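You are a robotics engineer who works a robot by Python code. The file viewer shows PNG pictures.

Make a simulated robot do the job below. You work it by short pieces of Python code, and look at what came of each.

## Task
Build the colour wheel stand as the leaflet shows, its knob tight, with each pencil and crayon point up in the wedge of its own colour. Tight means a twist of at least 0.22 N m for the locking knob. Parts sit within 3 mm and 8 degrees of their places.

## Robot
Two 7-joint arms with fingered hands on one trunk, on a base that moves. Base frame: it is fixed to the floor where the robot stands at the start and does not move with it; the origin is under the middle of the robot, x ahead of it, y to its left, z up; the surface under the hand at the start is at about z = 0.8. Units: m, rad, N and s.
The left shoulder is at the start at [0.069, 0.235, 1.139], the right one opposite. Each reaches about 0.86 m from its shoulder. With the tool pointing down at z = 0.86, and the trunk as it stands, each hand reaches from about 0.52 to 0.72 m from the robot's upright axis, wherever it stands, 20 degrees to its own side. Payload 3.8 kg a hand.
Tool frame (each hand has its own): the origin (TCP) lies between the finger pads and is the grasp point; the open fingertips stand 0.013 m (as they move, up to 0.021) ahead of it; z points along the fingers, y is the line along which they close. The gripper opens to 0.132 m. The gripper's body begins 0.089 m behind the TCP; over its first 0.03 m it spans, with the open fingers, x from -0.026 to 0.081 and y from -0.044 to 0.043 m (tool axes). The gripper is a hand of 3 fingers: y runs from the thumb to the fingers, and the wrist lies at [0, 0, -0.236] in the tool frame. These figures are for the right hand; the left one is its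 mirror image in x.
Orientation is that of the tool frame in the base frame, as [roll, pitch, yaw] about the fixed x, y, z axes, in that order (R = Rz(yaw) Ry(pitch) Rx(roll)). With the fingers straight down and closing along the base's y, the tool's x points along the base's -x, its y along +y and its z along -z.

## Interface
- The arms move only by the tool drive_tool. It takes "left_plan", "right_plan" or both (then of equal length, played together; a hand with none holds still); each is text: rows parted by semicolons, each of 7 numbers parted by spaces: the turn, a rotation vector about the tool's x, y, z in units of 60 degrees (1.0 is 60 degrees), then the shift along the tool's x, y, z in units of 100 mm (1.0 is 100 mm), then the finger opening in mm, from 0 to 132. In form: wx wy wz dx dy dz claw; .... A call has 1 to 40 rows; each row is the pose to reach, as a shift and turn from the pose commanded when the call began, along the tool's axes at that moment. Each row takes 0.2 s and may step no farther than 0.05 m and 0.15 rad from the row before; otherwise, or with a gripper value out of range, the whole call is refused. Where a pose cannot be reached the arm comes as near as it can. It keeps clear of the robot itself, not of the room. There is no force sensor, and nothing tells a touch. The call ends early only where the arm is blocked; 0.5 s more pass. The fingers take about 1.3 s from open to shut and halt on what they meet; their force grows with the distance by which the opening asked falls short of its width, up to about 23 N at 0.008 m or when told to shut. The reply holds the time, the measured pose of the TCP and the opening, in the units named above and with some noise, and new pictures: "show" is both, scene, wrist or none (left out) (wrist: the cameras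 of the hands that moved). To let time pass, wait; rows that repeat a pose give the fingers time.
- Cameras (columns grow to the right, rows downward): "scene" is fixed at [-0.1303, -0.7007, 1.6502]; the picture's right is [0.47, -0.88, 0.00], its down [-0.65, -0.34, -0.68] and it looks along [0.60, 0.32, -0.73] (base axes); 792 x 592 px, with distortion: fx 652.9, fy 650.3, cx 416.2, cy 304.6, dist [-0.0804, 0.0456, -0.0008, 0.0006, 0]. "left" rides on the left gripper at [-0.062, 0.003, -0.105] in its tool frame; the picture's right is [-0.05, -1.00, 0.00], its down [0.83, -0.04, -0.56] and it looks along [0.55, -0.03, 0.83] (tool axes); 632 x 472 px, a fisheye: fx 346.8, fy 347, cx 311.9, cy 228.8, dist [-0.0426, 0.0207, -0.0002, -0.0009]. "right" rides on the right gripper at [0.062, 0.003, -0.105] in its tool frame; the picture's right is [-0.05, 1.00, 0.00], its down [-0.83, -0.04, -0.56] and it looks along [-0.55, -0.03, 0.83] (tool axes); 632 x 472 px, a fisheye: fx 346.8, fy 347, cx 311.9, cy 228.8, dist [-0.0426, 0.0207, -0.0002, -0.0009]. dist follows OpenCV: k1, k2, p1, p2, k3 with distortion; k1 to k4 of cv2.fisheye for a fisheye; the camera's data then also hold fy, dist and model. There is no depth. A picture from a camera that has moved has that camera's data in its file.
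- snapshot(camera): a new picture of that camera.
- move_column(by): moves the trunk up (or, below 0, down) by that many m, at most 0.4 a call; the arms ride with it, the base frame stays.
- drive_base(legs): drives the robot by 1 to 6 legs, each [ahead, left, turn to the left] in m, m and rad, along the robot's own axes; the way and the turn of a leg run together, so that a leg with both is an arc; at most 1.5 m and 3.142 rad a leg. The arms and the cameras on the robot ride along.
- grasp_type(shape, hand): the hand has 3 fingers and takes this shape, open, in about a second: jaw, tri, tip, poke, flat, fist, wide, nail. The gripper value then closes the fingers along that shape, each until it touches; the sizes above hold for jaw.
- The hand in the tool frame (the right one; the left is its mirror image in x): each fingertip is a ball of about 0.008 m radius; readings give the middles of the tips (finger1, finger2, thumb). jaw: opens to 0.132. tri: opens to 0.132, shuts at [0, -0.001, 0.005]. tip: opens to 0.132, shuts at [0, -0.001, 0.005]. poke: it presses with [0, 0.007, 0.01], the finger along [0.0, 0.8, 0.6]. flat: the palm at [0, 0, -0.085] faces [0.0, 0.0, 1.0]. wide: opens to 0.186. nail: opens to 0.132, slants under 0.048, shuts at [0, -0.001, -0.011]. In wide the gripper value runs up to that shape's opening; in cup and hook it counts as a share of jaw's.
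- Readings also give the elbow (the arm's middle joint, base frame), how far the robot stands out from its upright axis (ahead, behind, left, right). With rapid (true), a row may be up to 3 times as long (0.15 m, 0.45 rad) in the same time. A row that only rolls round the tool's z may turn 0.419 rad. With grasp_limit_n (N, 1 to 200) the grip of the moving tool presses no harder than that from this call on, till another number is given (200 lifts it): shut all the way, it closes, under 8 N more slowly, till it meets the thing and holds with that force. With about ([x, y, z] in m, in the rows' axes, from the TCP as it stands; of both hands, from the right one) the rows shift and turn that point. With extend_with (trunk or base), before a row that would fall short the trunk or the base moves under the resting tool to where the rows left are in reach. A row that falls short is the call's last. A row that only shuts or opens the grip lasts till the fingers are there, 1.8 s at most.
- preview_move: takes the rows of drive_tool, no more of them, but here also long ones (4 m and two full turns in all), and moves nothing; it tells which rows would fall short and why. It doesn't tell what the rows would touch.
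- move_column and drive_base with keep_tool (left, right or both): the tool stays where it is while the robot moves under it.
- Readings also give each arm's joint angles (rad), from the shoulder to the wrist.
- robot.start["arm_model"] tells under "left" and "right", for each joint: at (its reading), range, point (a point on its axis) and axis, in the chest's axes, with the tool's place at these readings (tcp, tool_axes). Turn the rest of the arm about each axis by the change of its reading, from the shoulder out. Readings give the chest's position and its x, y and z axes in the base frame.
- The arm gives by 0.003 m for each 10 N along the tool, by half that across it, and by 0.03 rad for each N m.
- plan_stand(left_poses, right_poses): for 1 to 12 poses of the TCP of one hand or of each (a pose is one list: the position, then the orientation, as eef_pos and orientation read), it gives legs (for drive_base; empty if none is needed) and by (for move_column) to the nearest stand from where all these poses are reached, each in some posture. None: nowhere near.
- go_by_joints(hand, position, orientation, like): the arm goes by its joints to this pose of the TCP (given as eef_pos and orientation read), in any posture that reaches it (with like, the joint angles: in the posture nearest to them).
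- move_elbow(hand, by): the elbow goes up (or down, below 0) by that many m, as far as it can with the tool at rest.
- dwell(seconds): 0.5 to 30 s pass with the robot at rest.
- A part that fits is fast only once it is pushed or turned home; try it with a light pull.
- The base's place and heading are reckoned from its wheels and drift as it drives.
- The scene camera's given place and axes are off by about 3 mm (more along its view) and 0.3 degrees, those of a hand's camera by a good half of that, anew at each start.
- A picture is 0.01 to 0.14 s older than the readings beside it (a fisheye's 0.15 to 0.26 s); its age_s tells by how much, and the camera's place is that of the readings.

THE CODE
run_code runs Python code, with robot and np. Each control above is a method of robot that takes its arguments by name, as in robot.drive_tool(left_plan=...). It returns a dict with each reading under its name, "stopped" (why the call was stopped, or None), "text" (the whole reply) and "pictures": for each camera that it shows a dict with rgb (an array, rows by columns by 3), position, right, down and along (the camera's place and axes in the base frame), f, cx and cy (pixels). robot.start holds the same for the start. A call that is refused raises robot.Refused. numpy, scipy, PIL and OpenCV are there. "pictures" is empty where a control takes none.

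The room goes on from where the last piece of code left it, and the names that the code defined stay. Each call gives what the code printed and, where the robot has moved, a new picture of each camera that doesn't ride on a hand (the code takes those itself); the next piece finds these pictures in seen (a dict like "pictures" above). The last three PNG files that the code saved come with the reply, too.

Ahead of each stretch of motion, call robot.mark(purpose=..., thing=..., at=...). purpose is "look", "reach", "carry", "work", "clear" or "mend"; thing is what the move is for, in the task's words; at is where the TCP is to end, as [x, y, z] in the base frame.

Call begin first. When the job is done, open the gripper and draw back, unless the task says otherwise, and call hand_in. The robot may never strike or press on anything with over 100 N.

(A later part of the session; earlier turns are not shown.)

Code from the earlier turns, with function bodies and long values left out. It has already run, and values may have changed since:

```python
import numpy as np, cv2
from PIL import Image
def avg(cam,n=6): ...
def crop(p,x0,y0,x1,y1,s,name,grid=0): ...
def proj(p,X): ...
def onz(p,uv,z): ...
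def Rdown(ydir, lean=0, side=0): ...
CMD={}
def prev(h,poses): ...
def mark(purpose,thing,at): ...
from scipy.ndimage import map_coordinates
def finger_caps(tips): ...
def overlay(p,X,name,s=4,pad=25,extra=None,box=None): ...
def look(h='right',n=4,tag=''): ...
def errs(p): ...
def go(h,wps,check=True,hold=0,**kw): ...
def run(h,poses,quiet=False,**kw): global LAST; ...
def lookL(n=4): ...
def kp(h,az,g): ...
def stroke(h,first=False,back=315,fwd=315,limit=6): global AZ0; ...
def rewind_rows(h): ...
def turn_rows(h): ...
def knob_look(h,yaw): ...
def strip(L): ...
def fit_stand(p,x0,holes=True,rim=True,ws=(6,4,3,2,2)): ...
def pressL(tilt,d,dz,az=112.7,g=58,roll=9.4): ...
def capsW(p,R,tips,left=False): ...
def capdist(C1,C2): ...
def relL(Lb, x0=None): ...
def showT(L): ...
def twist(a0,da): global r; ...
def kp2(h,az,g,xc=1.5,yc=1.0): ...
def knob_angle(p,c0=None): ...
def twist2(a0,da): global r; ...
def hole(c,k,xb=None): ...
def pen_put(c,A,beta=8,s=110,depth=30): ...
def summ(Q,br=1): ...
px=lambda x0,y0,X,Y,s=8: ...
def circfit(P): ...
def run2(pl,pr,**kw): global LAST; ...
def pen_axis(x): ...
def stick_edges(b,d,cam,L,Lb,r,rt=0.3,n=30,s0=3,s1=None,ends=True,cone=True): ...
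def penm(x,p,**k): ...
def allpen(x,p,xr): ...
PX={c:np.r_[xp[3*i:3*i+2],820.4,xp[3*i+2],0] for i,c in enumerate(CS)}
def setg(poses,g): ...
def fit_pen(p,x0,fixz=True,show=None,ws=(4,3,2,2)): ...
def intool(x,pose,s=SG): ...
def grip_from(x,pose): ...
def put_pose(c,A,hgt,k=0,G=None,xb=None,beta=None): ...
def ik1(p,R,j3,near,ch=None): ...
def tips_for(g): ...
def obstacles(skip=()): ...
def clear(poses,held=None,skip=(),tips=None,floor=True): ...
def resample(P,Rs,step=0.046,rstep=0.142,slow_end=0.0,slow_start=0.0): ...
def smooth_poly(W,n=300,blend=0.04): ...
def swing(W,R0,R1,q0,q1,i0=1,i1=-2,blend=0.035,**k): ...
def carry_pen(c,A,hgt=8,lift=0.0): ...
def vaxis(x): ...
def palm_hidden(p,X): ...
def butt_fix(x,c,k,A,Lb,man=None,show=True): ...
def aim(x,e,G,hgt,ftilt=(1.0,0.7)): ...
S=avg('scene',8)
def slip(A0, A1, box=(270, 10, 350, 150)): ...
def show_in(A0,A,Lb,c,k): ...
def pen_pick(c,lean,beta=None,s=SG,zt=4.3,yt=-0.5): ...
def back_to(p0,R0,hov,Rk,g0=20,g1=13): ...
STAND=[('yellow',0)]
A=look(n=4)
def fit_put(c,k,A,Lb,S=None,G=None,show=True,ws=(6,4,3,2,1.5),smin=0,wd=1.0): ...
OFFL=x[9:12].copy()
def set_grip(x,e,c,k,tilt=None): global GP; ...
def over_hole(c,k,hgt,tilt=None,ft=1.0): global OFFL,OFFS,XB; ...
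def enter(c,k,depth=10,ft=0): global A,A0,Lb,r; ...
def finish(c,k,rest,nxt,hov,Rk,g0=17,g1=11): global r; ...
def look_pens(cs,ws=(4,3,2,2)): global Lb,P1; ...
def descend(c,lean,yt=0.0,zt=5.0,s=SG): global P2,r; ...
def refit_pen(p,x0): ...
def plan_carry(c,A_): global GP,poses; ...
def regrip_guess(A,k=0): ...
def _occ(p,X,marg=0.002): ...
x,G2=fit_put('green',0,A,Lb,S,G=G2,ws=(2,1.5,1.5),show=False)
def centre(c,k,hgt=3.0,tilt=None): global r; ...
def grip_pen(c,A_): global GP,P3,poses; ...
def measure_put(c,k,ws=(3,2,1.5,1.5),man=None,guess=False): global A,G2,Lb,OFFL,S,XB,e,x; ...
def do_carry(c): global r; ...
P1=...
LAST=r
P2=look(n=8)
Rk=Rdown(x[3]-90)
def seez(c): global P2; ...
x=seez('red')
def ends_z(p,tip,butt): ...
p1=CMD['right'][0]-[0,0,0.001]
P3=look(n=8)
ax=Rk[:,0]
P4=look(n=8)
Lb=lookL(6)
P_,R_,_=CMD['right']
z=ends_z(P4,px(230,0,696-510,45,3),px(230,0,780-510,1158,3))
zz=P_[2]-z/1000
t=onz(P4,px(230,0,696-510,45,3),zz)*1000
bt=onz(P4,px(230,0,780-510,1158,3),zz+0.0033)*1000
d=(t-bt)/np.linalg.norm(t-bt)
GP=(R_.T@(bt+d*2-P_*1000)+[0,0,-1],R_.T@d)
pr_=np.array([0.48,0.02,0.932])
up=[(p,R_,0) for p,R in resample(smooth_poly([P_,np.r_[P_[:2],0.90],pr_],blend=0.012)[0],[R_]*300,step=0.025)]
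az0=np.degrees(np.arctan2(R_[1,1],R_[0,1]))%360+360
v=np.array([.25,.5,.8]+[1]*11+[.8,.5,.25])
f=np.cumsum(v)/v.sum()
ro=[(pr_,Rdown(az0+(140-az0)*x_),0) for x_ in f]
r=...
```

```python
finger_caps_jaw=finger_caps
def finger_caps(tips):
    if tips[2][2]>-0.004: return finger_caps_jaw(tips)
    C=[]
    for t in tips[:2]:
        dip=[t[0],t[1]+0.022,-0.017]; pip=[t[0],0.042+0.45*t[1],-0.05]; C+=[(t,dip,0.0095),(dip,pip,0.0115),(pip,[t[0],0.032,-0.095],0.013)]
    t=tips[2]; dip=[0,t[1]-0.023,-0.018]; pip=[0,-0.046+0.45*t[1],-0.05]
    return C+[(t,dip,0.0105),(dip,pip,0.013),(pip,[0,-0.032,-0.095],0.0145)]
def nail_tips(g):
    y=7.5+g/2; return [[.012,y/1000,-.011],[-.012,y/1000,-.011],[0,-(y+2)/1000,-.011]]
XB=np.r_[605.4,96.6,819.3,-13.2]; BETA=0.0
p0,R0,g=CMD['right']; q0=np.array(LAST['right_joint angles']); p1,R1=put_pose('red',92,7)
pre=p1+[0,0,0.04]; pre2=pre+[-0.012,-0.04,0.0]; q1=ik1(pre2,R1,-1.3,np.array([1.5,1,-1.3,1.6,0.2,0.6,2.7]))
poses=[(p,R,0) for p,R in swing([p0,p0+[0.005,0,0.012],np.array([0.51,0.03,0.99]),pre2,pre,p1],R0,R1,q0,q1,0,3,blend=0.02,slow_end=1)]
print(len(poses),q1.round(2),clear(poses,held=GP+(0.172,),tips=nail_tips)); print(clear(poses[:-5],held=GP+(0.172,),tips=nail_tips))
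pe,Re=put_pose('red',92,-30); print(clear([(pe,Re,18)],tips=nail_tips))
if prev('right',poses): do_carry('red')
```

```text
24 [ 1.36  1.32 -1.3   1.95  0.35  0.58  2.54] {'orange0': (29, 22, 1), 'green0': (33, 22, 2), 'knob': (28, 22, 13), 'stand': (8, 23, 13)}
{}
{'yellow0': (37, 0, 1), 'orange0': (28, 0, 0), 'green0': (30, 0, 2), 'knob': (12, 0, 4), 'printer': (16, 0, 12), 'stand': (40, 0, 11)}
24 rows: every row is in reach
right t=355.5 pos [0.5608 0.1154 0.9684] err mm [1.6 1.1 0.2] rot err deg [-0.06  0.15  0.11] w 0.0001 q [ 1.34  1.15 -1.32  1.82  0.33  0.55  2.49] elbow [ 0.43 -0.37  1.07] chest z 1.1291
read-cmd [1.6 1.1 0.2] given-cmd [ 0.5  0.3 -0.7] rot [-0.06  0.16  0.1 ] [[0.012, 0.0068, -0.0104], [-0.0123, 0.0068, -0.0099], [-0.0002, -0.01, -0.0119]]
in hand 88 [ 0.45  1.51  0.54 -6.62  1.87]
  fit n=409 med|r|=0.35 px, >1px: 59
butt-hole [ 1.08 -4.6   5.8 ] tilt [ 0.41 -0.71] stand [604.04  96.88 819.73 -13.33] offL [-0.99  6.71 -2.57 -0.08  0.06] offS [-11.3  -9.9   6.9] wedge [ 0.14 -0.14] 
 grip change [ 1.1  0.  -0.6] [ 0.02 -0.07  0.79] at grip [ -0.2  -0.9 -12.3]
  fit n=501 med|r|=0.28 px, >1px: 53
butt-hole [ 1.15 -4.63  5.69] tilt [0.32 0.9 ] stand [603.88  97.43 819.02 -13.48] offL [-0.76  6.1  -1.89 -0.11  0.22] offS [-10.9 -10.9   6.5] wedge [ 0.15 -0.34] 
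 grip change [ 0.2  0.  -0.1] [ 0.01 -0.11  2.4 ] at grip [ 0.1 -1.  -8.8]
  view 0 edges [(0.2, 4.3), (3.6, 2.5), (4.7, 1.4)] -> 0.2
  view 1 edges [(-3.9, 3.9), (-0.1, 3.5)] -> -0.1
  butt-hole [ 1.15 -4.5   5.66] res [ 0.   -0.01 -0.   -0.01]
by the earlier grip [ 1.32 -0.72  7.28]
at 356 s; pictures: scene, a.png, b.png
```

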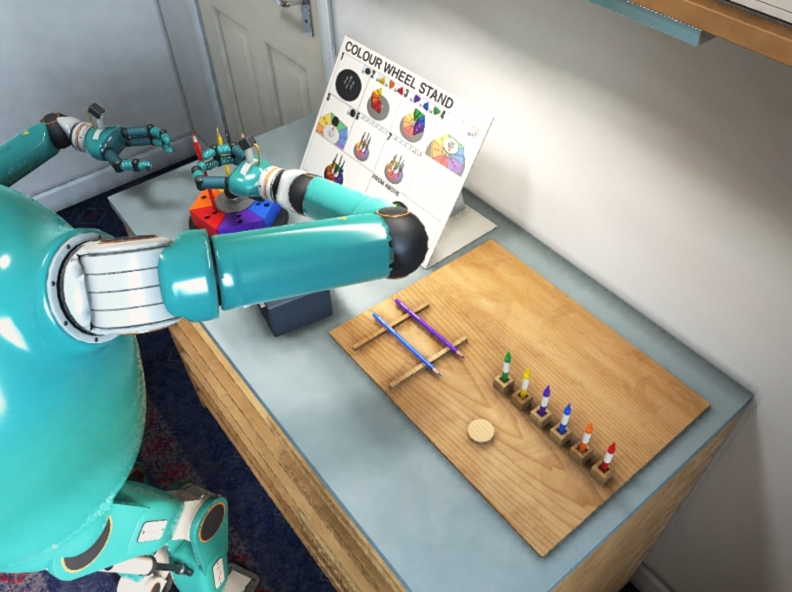

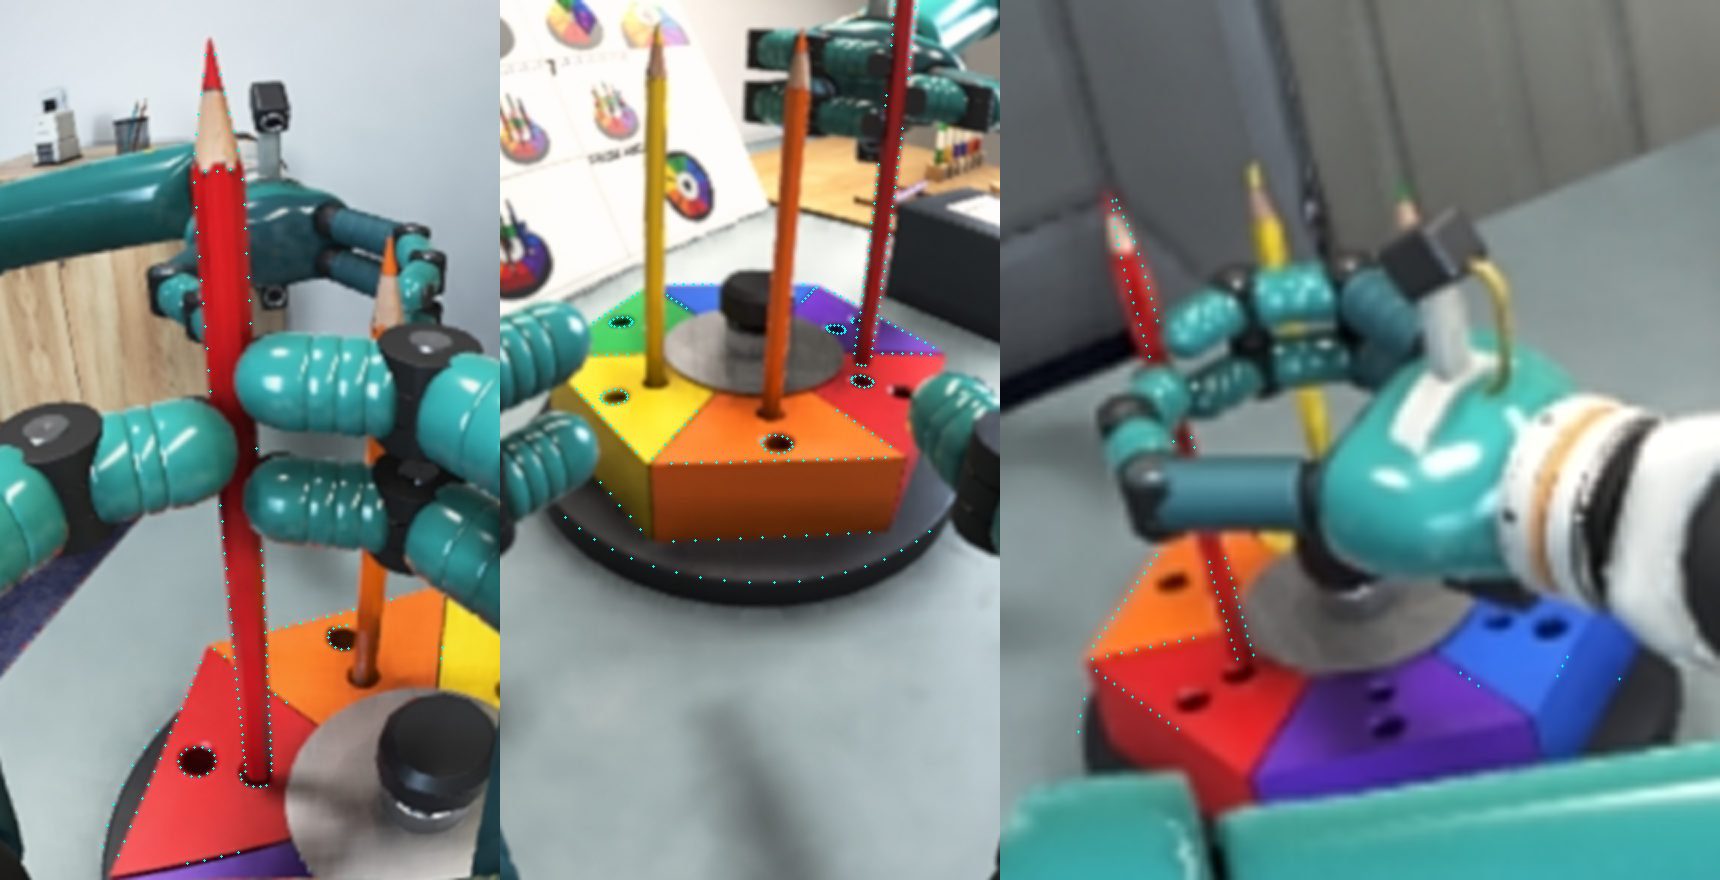

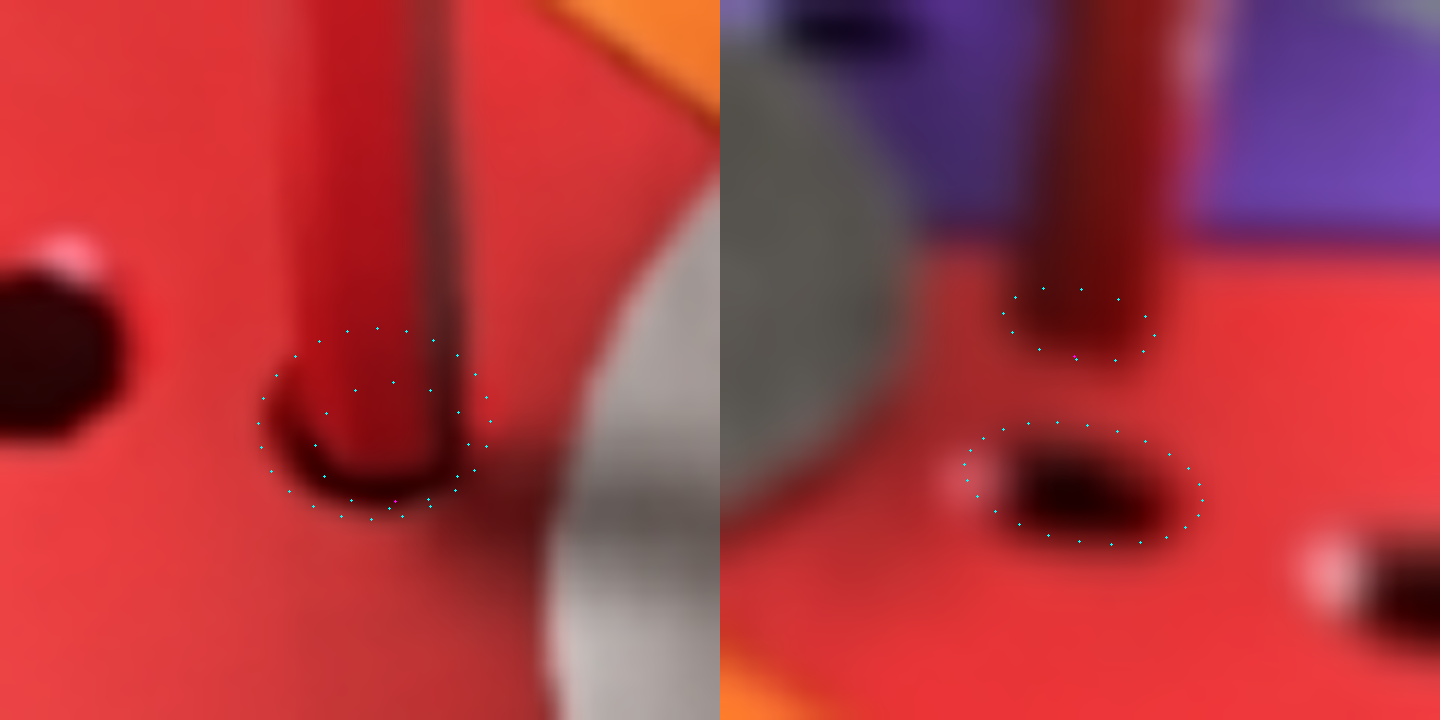

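```python
e=butt_fix(x,'red',0,A,Lb,man=(3.6,-0.1)); e[0]-=0.4
def centre(c,k,hgt=3.0,tilt=None,man=None):
    global r
    p1,R1,g=over_hole(c,k,hgt,tilt)
    mark('carry',c+(' pencil',' crayon')[k],p1)
    r=go('right',[(p1+[0,0,0.002],R1,g),(p1,R1,g)],step=0.005,rstep=0.03,blend=0.002,ease=False,hold=2)
    measure_put(c,k,ws=(3,2,1.5,1.5),man=man)
centre('red',0,3.0,(0.3,0.3))
```

```text
view 0 edges [(0.2, 4.3), (3.6, 2.5), (4.7, 1.4)] -> 3.6
  view 1 edges [(-3.9, 3.9), (-0.1, 3.5)] -> -0.1
  butt-hole [ 1.09 -2.98  6.46] res [ 0.01 -0.06 -0.   -0.09]
right t=356.4 pos [0.557  0.1176 0.9646] err mm [-1.   0.8 -0.2] rot err deg [-0.08 -0.11  0.05] w 0.0001 q [ 1.33  1.14 -1.31  1.82  0.33  0.55  2.47] elbow [ 0.43 -0.37  1.06] chest z 1.1291
read-cmd [-1.   0.8 -0.2] given-cmd [-0.2  0.9 -2. ] rot [-0.16 -0.07  0.07] [[0.012, 0.0068, -0.0104], [-0.0123, 0.0068, -0.0099], [-0.0002, -0.01, -0.0119]]
  fit n=486 med|r|=0.30 px, >1px: 79
butt-hole [ 0.73 -4.28 -1.03] tilt [-0.12  2.5 ] stand [604.13  94.99 822.2  -13.58] offL [-1.15  8.76 -4.93 -0.05  0.23] offS [-12.8 -10.7   5.4] wedge [-0.1   0.35] 
 grip change [-0.8  0.5 -6. ] [-0.07 -0.04  2.51] at grip [ 0.5 -1.  -9.5]
  view 0 edges [(6.2, 6.5)] -> 6.2
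  view 1 edges [(-2.1, 6.0), (1.3, 1.4), (1.8, 1.4)] -> -2.1
  butt-hole [ 0.58 -0.58 -0.99] res [ 0.02 -0.15 -0.01 -0.22]
by the earlier grip [-0.02  1.66 -0.18]
at 356 s; pictures: scene, a.png, b.png
```

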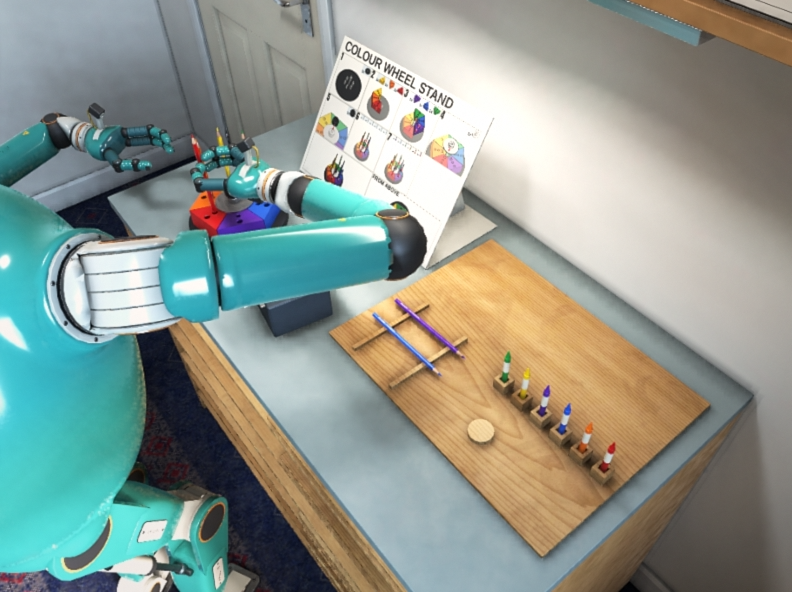

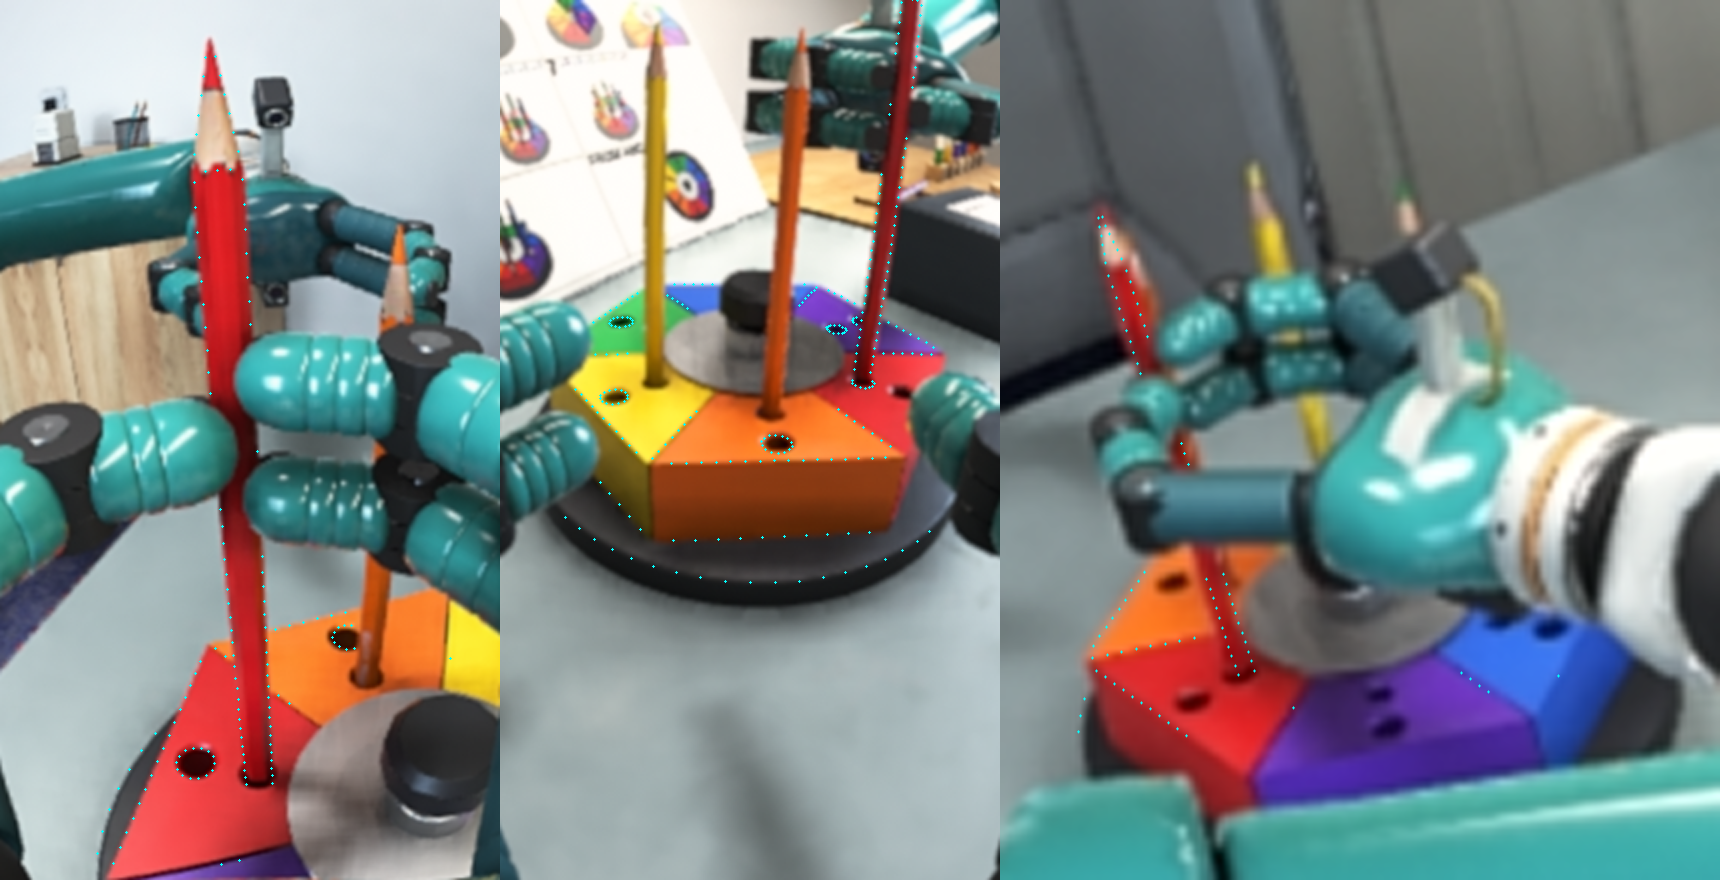

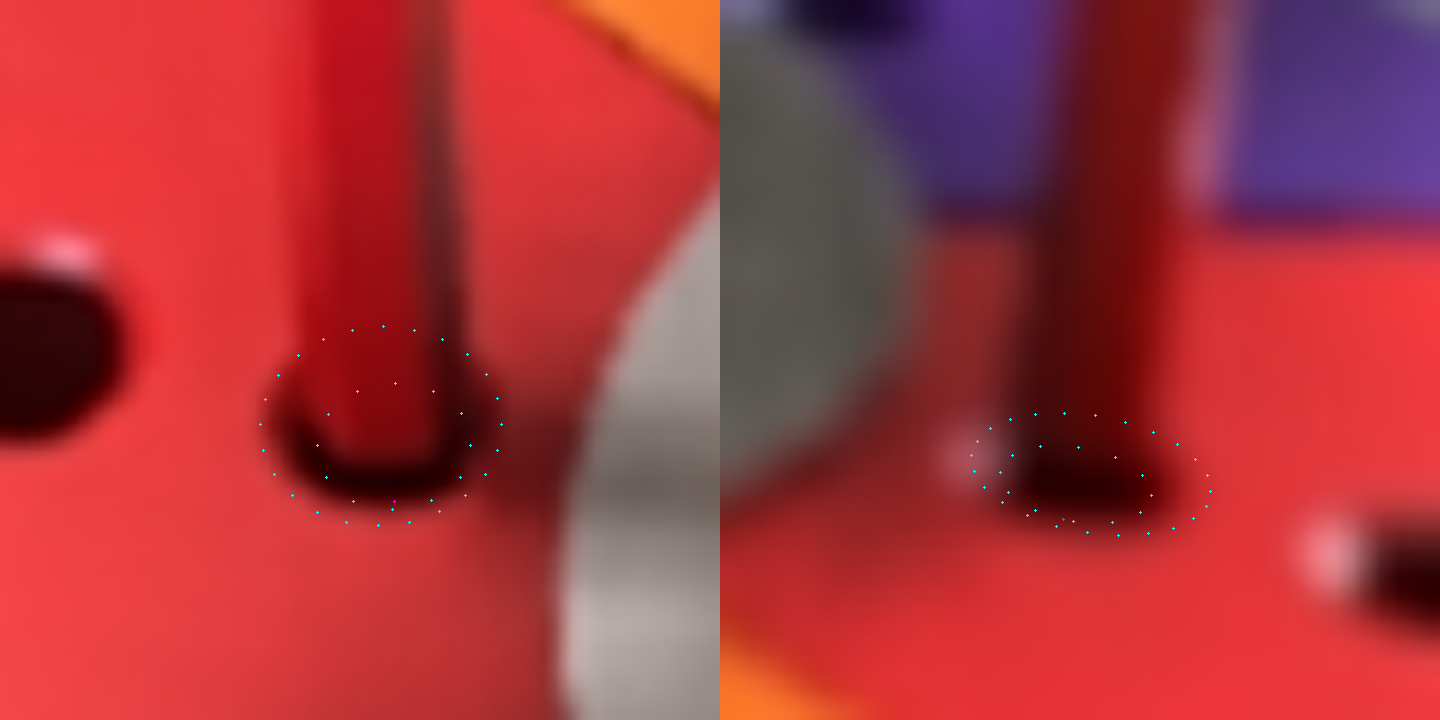

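```python
x[3:5]=0; x[5:9]=[604.1,96.8,820.0,-13.4]; x[9:12]=[-1,6.7,-2.6]; x[14:17]=[-11,-10,6]; e=np.array([0.0,-0.4,2.3]); enter('red',0)
```

```text
right t=357.9 pos [0.5585 0.1177 0.951 ] err mm [ 0.5  0.5 -1.5] rot err deg [-0.24 -0.05  0.16] w 0.0001 q [ 1.31  1.12 -1.32  1.8   0.33  0.56  2.45] elbow [ 0.43 -0.36  1.05] chest z 1.1291
[[0.0118, 0.006, -0.0108], [-0.0118, 0.0056, -0.0105], [-0.0002, -0.01, -0.0119]]
at 358 s; pictures: scene, c.png
```

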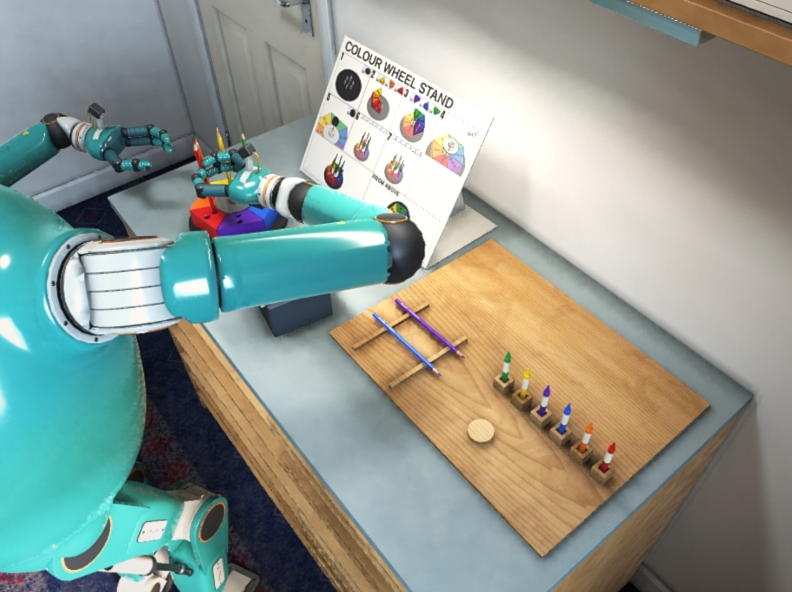

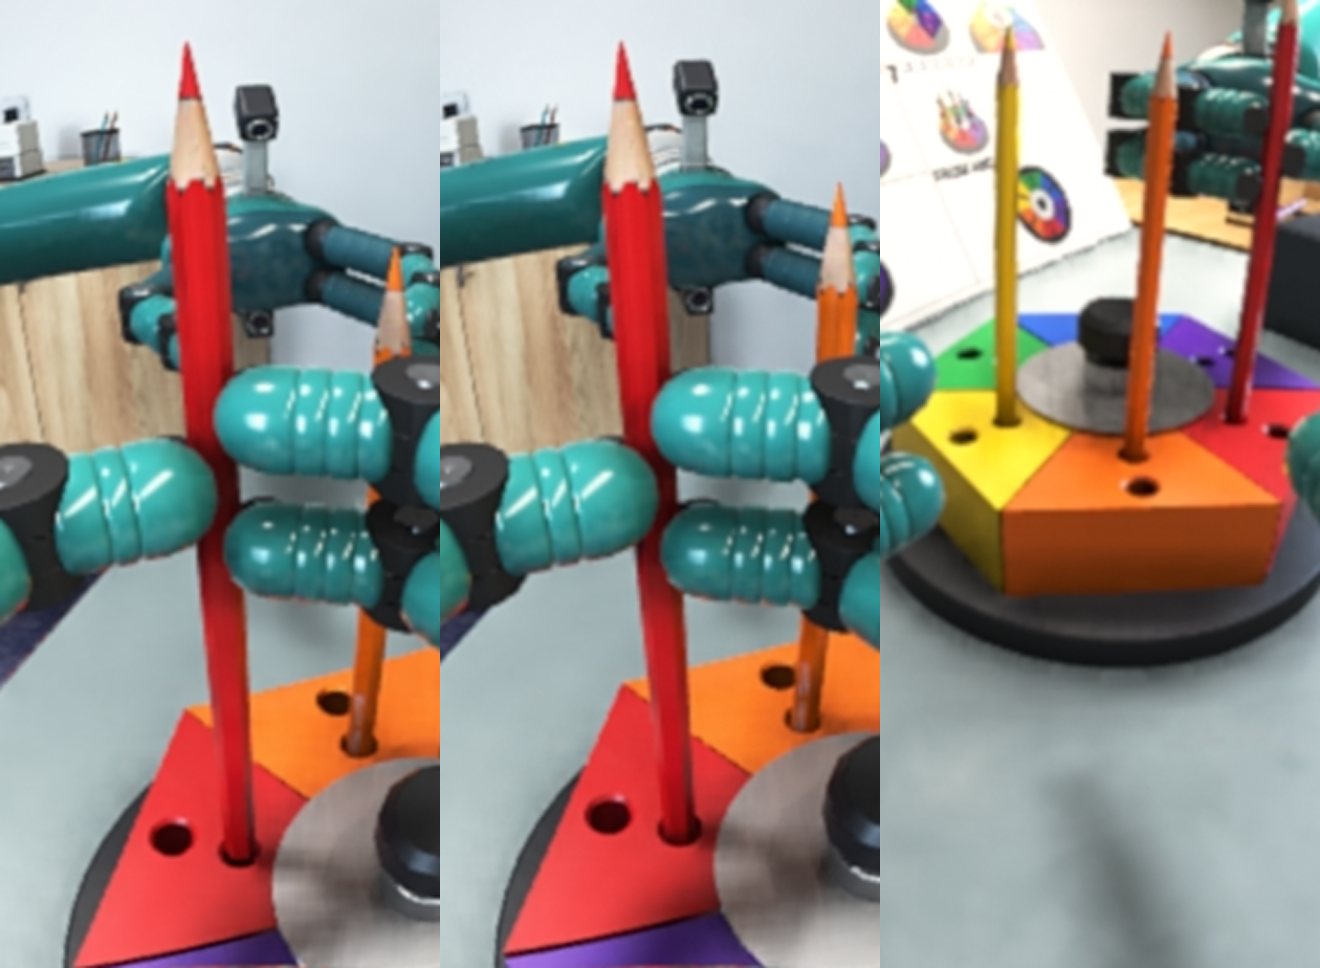

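```python
def finish(c,k,rest,nxt,hov,Rk,g0=17,g1=15,tips=nail_tips):
    global r
    p0,R0,g=CMD['right']; down=[(p0-[0,0,f*rest/1000],R0,g) for f in (0.13,0.4,0.67,0.89,1)]; pe=down[-1][0]
    STAND.append((c,k)); bk=back_to(pe,R0,hov,Rk,g0,g1); rel=[(pe,R0,g0)]
    cl=clear(bk,skip=[(c,k)],tips=tips); print(cl,clear(bk[4:],tips=tips))
    if not prev('right',down+rel+bk) or min(v[0] for v in cl.values())<1: STAND.pop(); raise Exception('check')
    mark('carry',c+' pencil',pe); r=run('right',down+rel,quiet=True)
    mark('reach',nxt,hov); r=run('right',bk+[bk[-1]]*2)
SG=111.0
pk,Rk=pen_pick('purple',0,zt=-6,yt=0.3,s=SG); hov=pk+[0,0,0.035]
finish('red',0,20.0,'purple pencil',hov,Rk,16,16)
look_pens(['purple','blue']); print(LAST['right_fingertips'])
x=refit_pen(P1,PX['purple']); print(x-PX['purple']); PX['purple']=x
```

```text
{'orange0': (35, 0, 3), 'green0': (33, 0, 5), 'knob': (15, 0, 4), 'printer': (16, 0, 12), 'board': (39, 27, 6)} {'board': (39, 23, 6)}
34 rows: every row is in reach
right t=366.1 pos [ 0.5032 -0.4042  0.8481] err mm [-0.2  1.6 -1.2] rot err deg [ 0.13 -0.15  0.16] w 0.0151 q [ 1.    1.99 -1.12  1.92 -1.33  1.03  0.72] elbow [ 0.25 -0.47  1.23] chest z 1.1291
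read-cmd [-0.2  1.6 -1.2] given-cmd [-1.   1.3 -3.4] rot [-0.02 -0.14  0.02]
  fit n=74 med|r|=0.74 px, >1px: 28
purple [-0.24  1.02  0.05 -0.31 -0.  ] at x=0: s=111.9 y=1.49 z=28.95  yaw 0.31 pitch -0.01
  fit n=44 med|r|=0.16 px, >1px: 9
blue [-0.42  0.    0.04 -0.1   0.  ] at x=0: s=111.1 y=53.33 z=28.86  yaw 1.25 pitch -0.00
[[0.0118, 0.0167, -0.0118], [-0.0114, 0.0165, -0.0111], [0.0, -0.0171, -0.0114]]
[ 0.1202 -0.0766  0.066  -0.0682  0.0063]
at 366 s; pictures: scene, a.png
```

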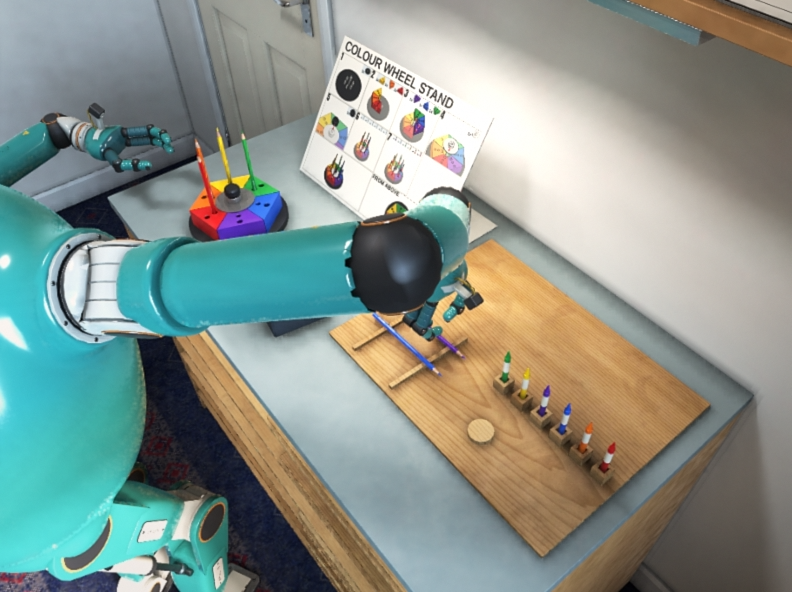

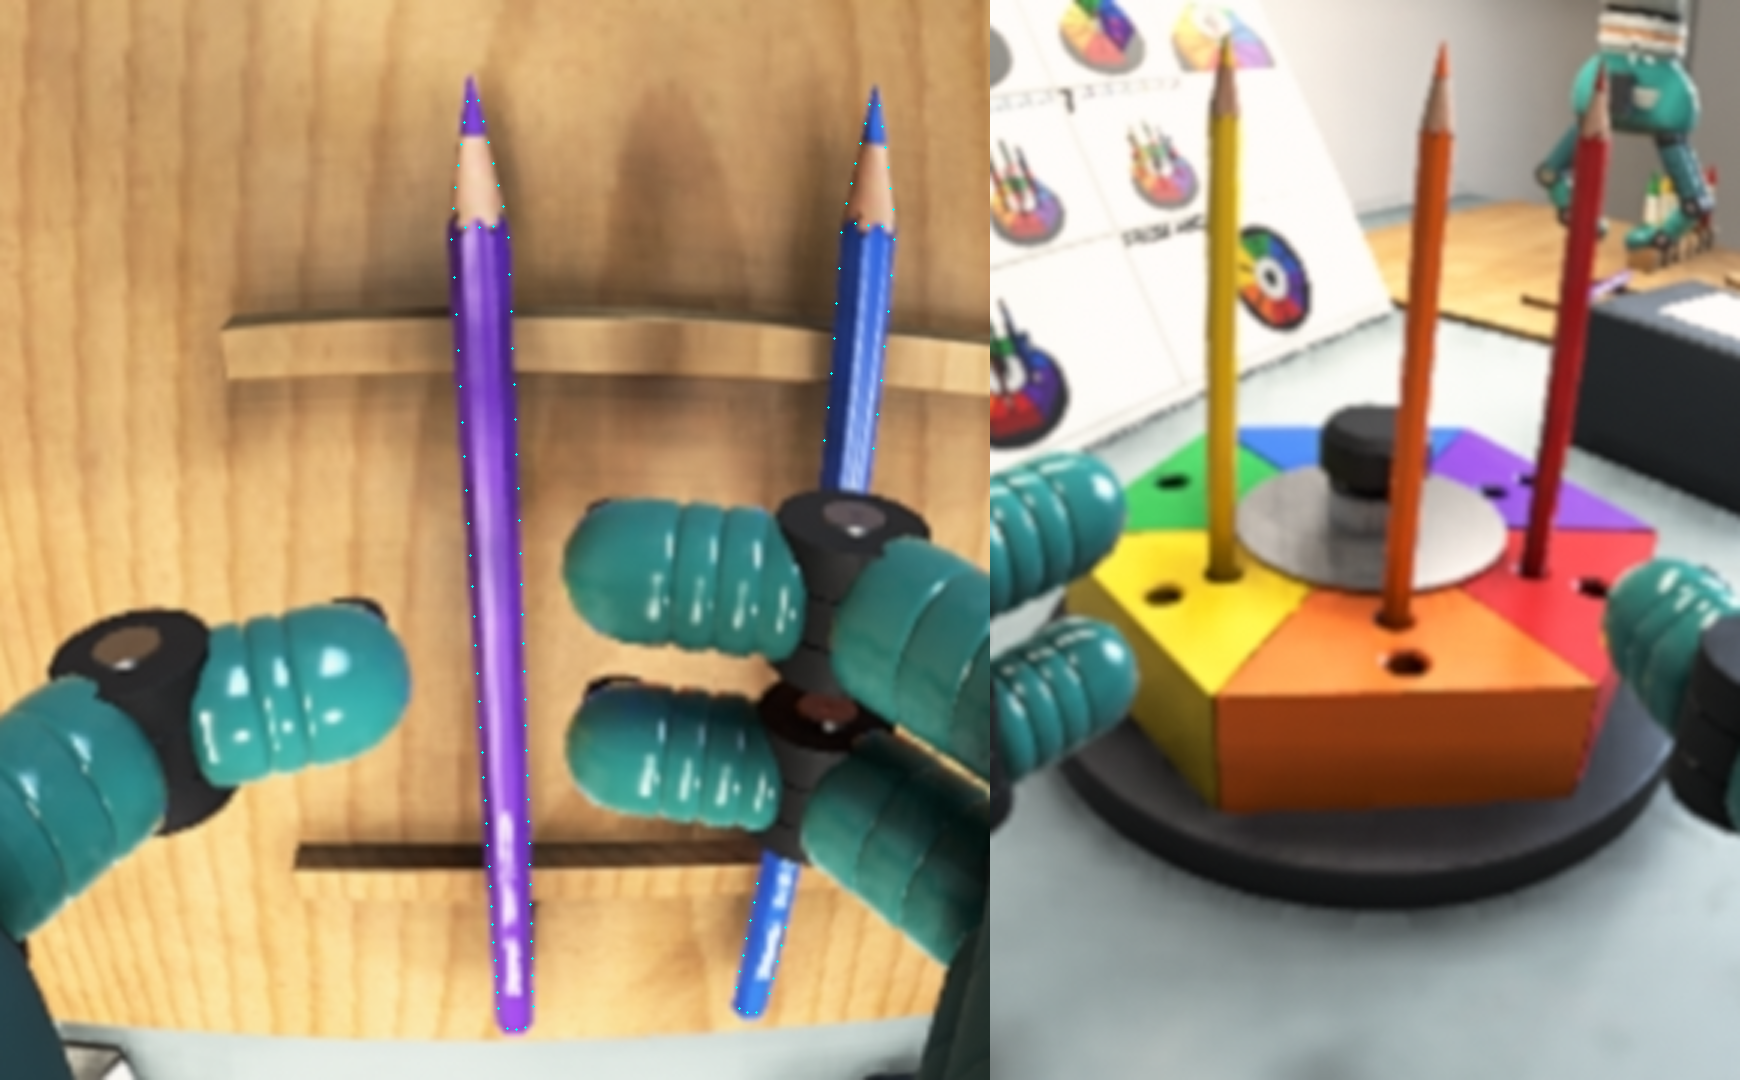

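```python
def ends_auto(p,x):
    """tip and butt pixels found along the fitted axis"""
    b,d=pen_axis(x); im=cv2.GaussianBlur(p['rgb'].astype(np.float32),(0,0),0.5); s=np.arange(-7,7,0.1)
    def prof(P0,off):
        uv=proj(p,(P0+s[:,None]*d+off)/1000); return np.stack([map_coordinates(im[...,j],[uv[:,1],uv[:,0]],order=1) for j in range(3)],-1),uv
    I,uv=prof(b+[0,0,3.3],0); g=np.linalg.norm(np.gradient(I,axis=0),axis=1); butt=uv[np.argmax(g*np.exp(-0.5*(s/5)**2))]
    side=np.cross(d,[0,0,1])*3; I,uv=prof(b+d*173,0); bg=(prof(b+d*173,side)[0]+prof(b+d*173,-side)[0])/2; c=np.linalg.norm(I-bg,axis=1)
    i=np.where(c>0.3*c[:25].mean())[0]; i=i[np.r_[np.diff(i)>1,True]][0]; return uv[i],butt
def depth_of(p,c):
    t,b=ends_auto(p,PX[c]); z=ends_z(p,t,b); print('ends',t.round(1),b.round(1),'z',z); return z
print(ends_z(P1,px(150,0,471,75,3),px(150,0,515,1033,3))); z=depth_of(P1,'purple')
def descend_nail(c,z):
    global P2,r
    x=PX[c].copy(); x[2]=CMD['right'][0][2]*1000-z; PX[c]=fit_pen(P1,x)
    pk,Rk=pen_pick(c,0,zt=-6.3,yt=0.3,s=SG); g=CMD['right'][2]; mark('reach',c+' pencil',pk)
    r=run('right',[(pk+[0,0,h_/1000],Rk,g) for h_ in (29,21,13,7,3,1,0,0)])
    P2=look(n=6); PX[c]=refit_pen(P2,PX[c]); print(intool(PX[c],CMD['right'])); z=depth_of(P2,c)
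    overlay(P2,penm(PX[c],P2)[0],'a.png',3,box=(160,0,470,420)); return z
z=descend_nail('purple',z)
```

```text
26.7
ends [307.   25.2] [321.4 343.1] z 27.6
  fit n=73 med|r|=0.61 px, >1px: 15
right t=367.8 pos [ 0.5029 -0.4047  0.814 ] err mm [ 0.4  0.1 -1.4] rot err deg [ 0.07 -0.13  0.02] w 0.0151 q [ 0.96  1.93 -1.14  1.9  -1.39  0.97  0.76] elbow [ 0.26 -0.47  1.21] chest z 1.1291
at x=0: s=111.9 y=0.83 z=-6.40  yaw -0.24 pitch 0.01
ends [300.6  26.2] [323.4 387.9] z -5.1
at 368 s; pictures: scene, a.png
```

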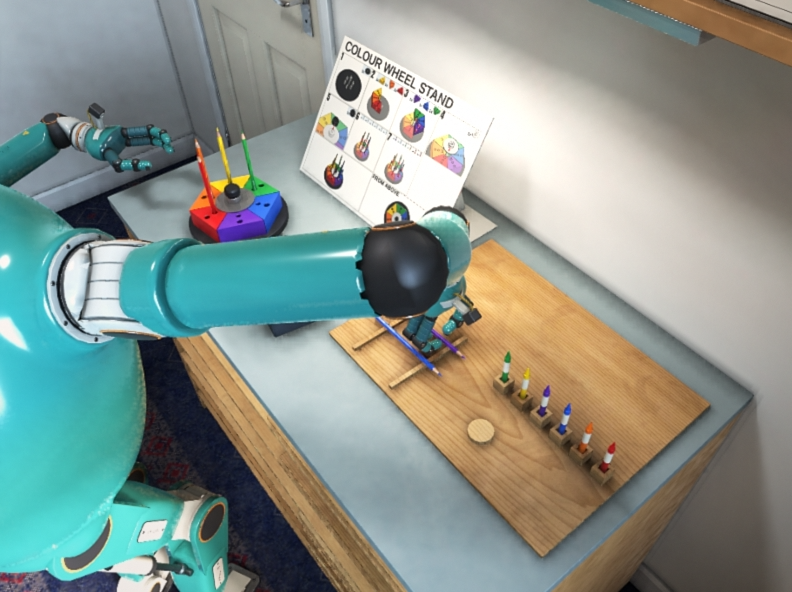

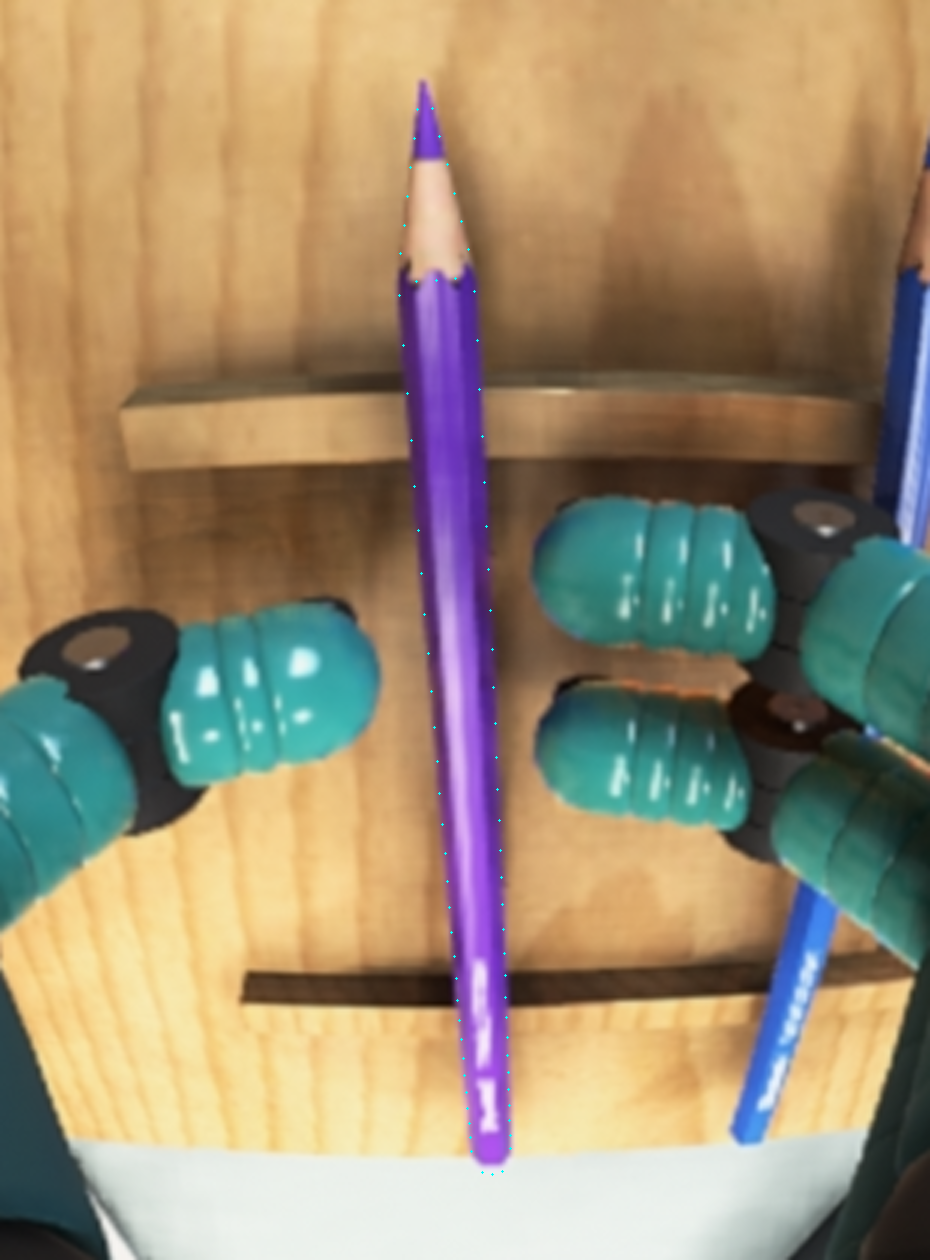

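```python
def take_nail(c,z,A_):
    global P3,P4,GP,poses,r
    p1,Rk,g=CMD['right']; p1=p1-[0,0,np.clip(z+6.4,0,3)/1000]
    mark('reach',c+' pencil',p1); r=run('right',[(p1,Rk,g),(p1,Rk,0)],grasp_limit_n=5,quiet=True); print(r['right_fingertips'])
    P3=look(n=4)
    mark('carry',c+' pencil',p1+[0,0,0.026]); r=run('right',[(p1+[0,0,h_/1000],Rk,0) for h_ in (3,9,17,23,26,26,26)]); print(r['right_fingertips'])
    P4=look(n=8); x=refit_pen(P4,PX[c]+[0,0,26,0,0]); t,b=ends_auto(P4,x); zz=ends_z(P4,t,b); print(intool(x,CMD['right']),'z by ends',zz)
    Image.fromarray(np.hstack([cv2.resize(p['rgb'][0:420,230:400],None,fx=2.5,fy=2.5,interpolation=2) for p in (P2,P3,P4)])).save('a.png')
    b,d=grip_from(x,CMD['right']); GP=(np.r_[(b+d*1.0)[:2],zz-3.0],d)
    poses,q1=carry_pen(c,A_,hgt=8,lift=1); print(len(poses),q1.round(2),clear(poses[2:],held=GP+(0.172,),tips=nail_tips))
    pe,Re=put_pose(c,A_,-32); print('at the bottom',clear([(pe,Re,16)],tips=nail_tips))
    return prev('right',poses)
XB=np.r_[604.3,96.8,819.7,-13.35]
take_nail('purple',z,90)
```

```text
[[0.0118, 0.0082, -0.0114], [-0.0117, 0.0081, -0.0117], [0.0005, -0.0105, -0.0129]]
right t=370.5 pos [ 0.5036 -0.4047  0.8399] err mm [ 1.1  0.1 -0.2] rot err deg [ 0.07 -0.13  0.02] w 0.0022 q [ 0.98  1.98 -1.11  1.92 -1.34  1.02  0.74] elbow [ 0.25 -0.47  1.23] chest z 1.1291
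[[0.0118, 0.0082, -0.0114], [-0.0117, 0.0081, -0.0117], [0.0005, -0.0105, -0.0129]]
at x=0: s=111.7 y=-0.03 z=-7.71  yaw -0.11 pitch 0.01 z by ends -7.2
30 [ 1.33  1.53 -1.3   1.88  0.35  0.82  2.6 ] {'red0': (33, 27, 6), 'knob': (28, 26, 13), 'stand': (9, 27, 13)}
at the bottom {'green0': (38, 0, 1), 'red0': (33, 0, 6), 'knob': (33, 0, 4), 'printer': (30, 0, 12)}
30 rows: every row is in reach
at 371 s; pictures: scene, a.png
```

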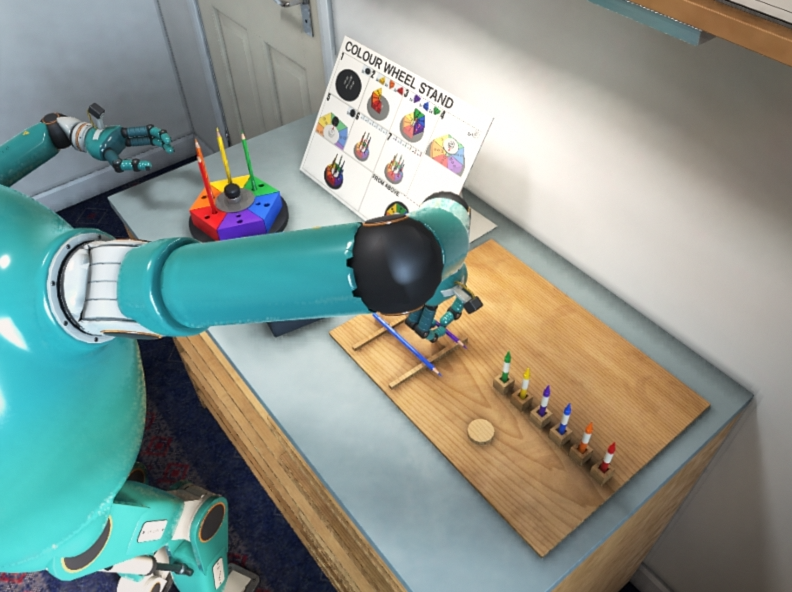

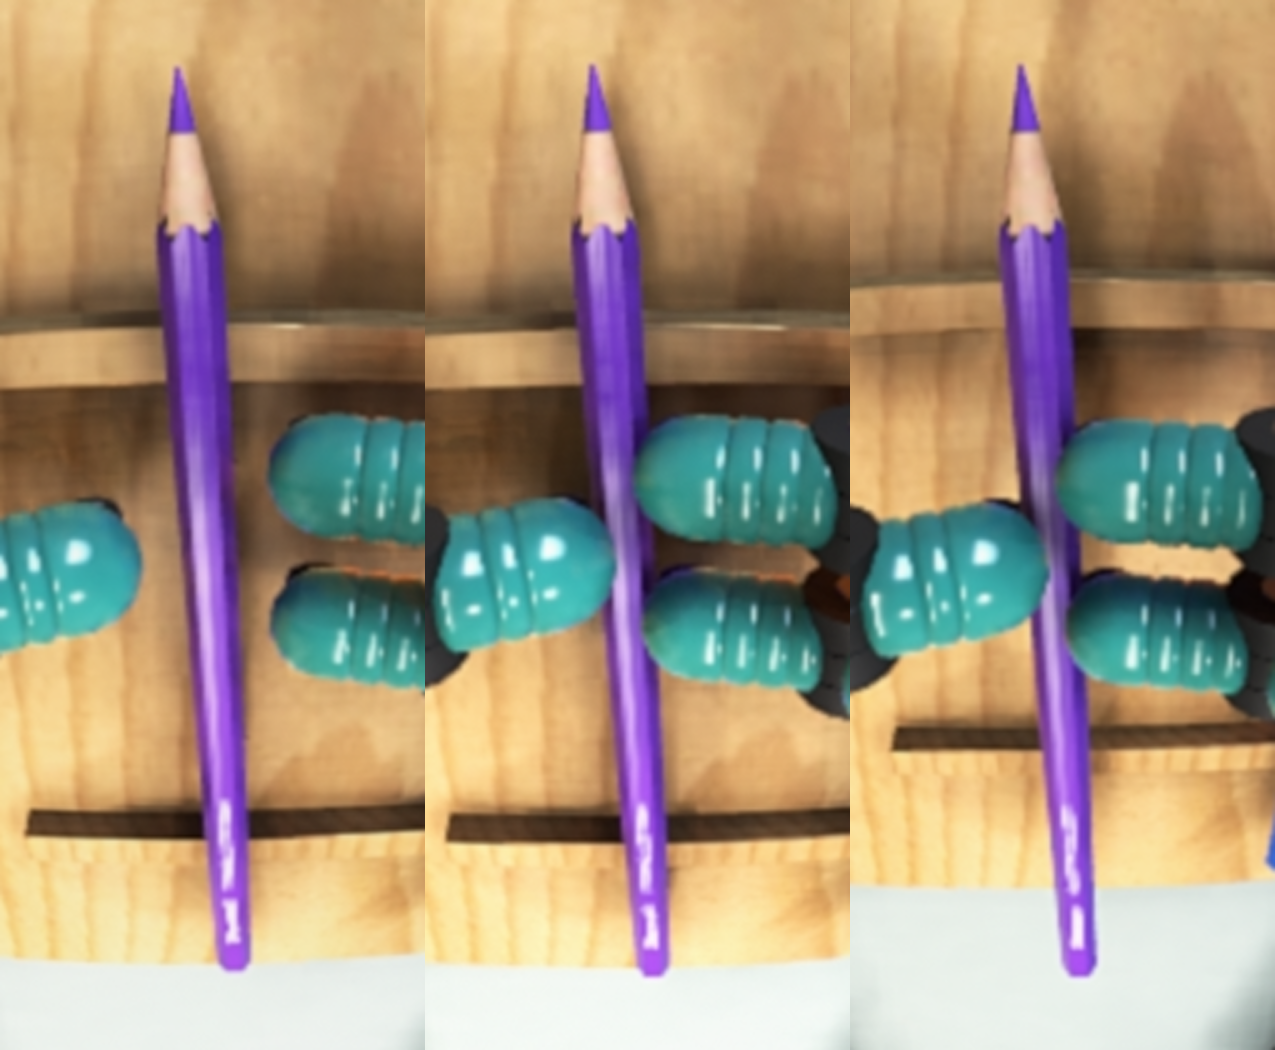

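```python
def measure_put(c,k,ws=(3,2,1.5,1.5),man=None,guess=False):
    global A,Lb,S,x,G2,e,XB,OFFL
    A=look(n=8); Lb=lookL(8); S=avg('scene',8); print(errs(A),LAST['right_fingertips'])
    if guess:
        x,_=fit_put(c,k,A,Lb,None,G=GP,ws=(6,4,3),show=False,wd=10); XB=x[5:9].copy(); OFFL=x[9:12].copy()
    x,G2=fit_put(c,k,A,Lb,S,G=GP,ws=ws,wd=10)
    e=butt_fix(x,c,k,A,Lb,man)
    P_,R_,_=CMD['right']; print('by the earlier grip',(P_*1000+R_@GP[0]-hole(c,k,x[5:9])-np.r_[x[17:19],0]).round(2))
do_carry('purple')
```

```text
right t=377.0 pos [0.5706 0.072  0.9744] err mm [-0.4  0.3 -0.3] rot err deg [ 0.03  0.04 -0.13] w 0.0018 q [ 1.23  1.24 -1.19  1.83  0.23  0.6   2.58] elbow [ 0.4  -0.39  1.07] chest z 1.1292
read-cmd [-0.4  0.3 -0.3] given-cmd [-0.9 -1.3 -1.1] rot [-0.01  0.09 -0.06] [[0.0118, 0.0082, -0.0114], [-0.012, 0.0064, -0.0117], [-0.0002, -0.0101, -0.0119]]
  fit n=437 med|r|=0.31 px, >1px: 62
butt-hole [-1.22  0.23 10.64] tilt [ 0.51 -0.46] stand [604.48  97.04 819.67 -13.09] offL [-1.18  6.27 -2.78 -0.17 -0.08] offS [-11. -10.   6.] wedge [-0.59  0.27] 
 grip change [ 2.6 -1.5  0.6] [-0.    0.51 -0.46] at grip [ -0.1  -0.5 -10.5]
  fit n=582 med|r|=0.27 px, >1px: 67
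butt-hole [-1.22  0.84 10.44] tilt [0.47 0.03] stand [604.54  97.06 819.56 -13.02] offL [-1.16  6.26 -2.63 -0.21 -0.08] offS [-11.1 -10.6   6.3] wedge [-0.7   0.35] 
 grip change [ 2.3 -1.5  1.3] [-0.    0.47  0.03] at grip [ 0.  -0.6 -8.9]
  view 0 edges [(-0.8, 2.5), (-0.4, 2.5), (1.0, 2.9), (1.4, 2.4), (2.2, 2.4), (4.5, 1.2), (5.6, 0.6)] -> 1.0
  view 1 edges [(-0.3, 4.0)] -> -0.3
  butt-hole [-1.24  1.43 10.39] res [ 0.   -0.01 -0.   -0.01]
by the earlier grip [ 0.25 -0.42  8.14]
at 377 s; pictures: scene, a.png, b.png
```

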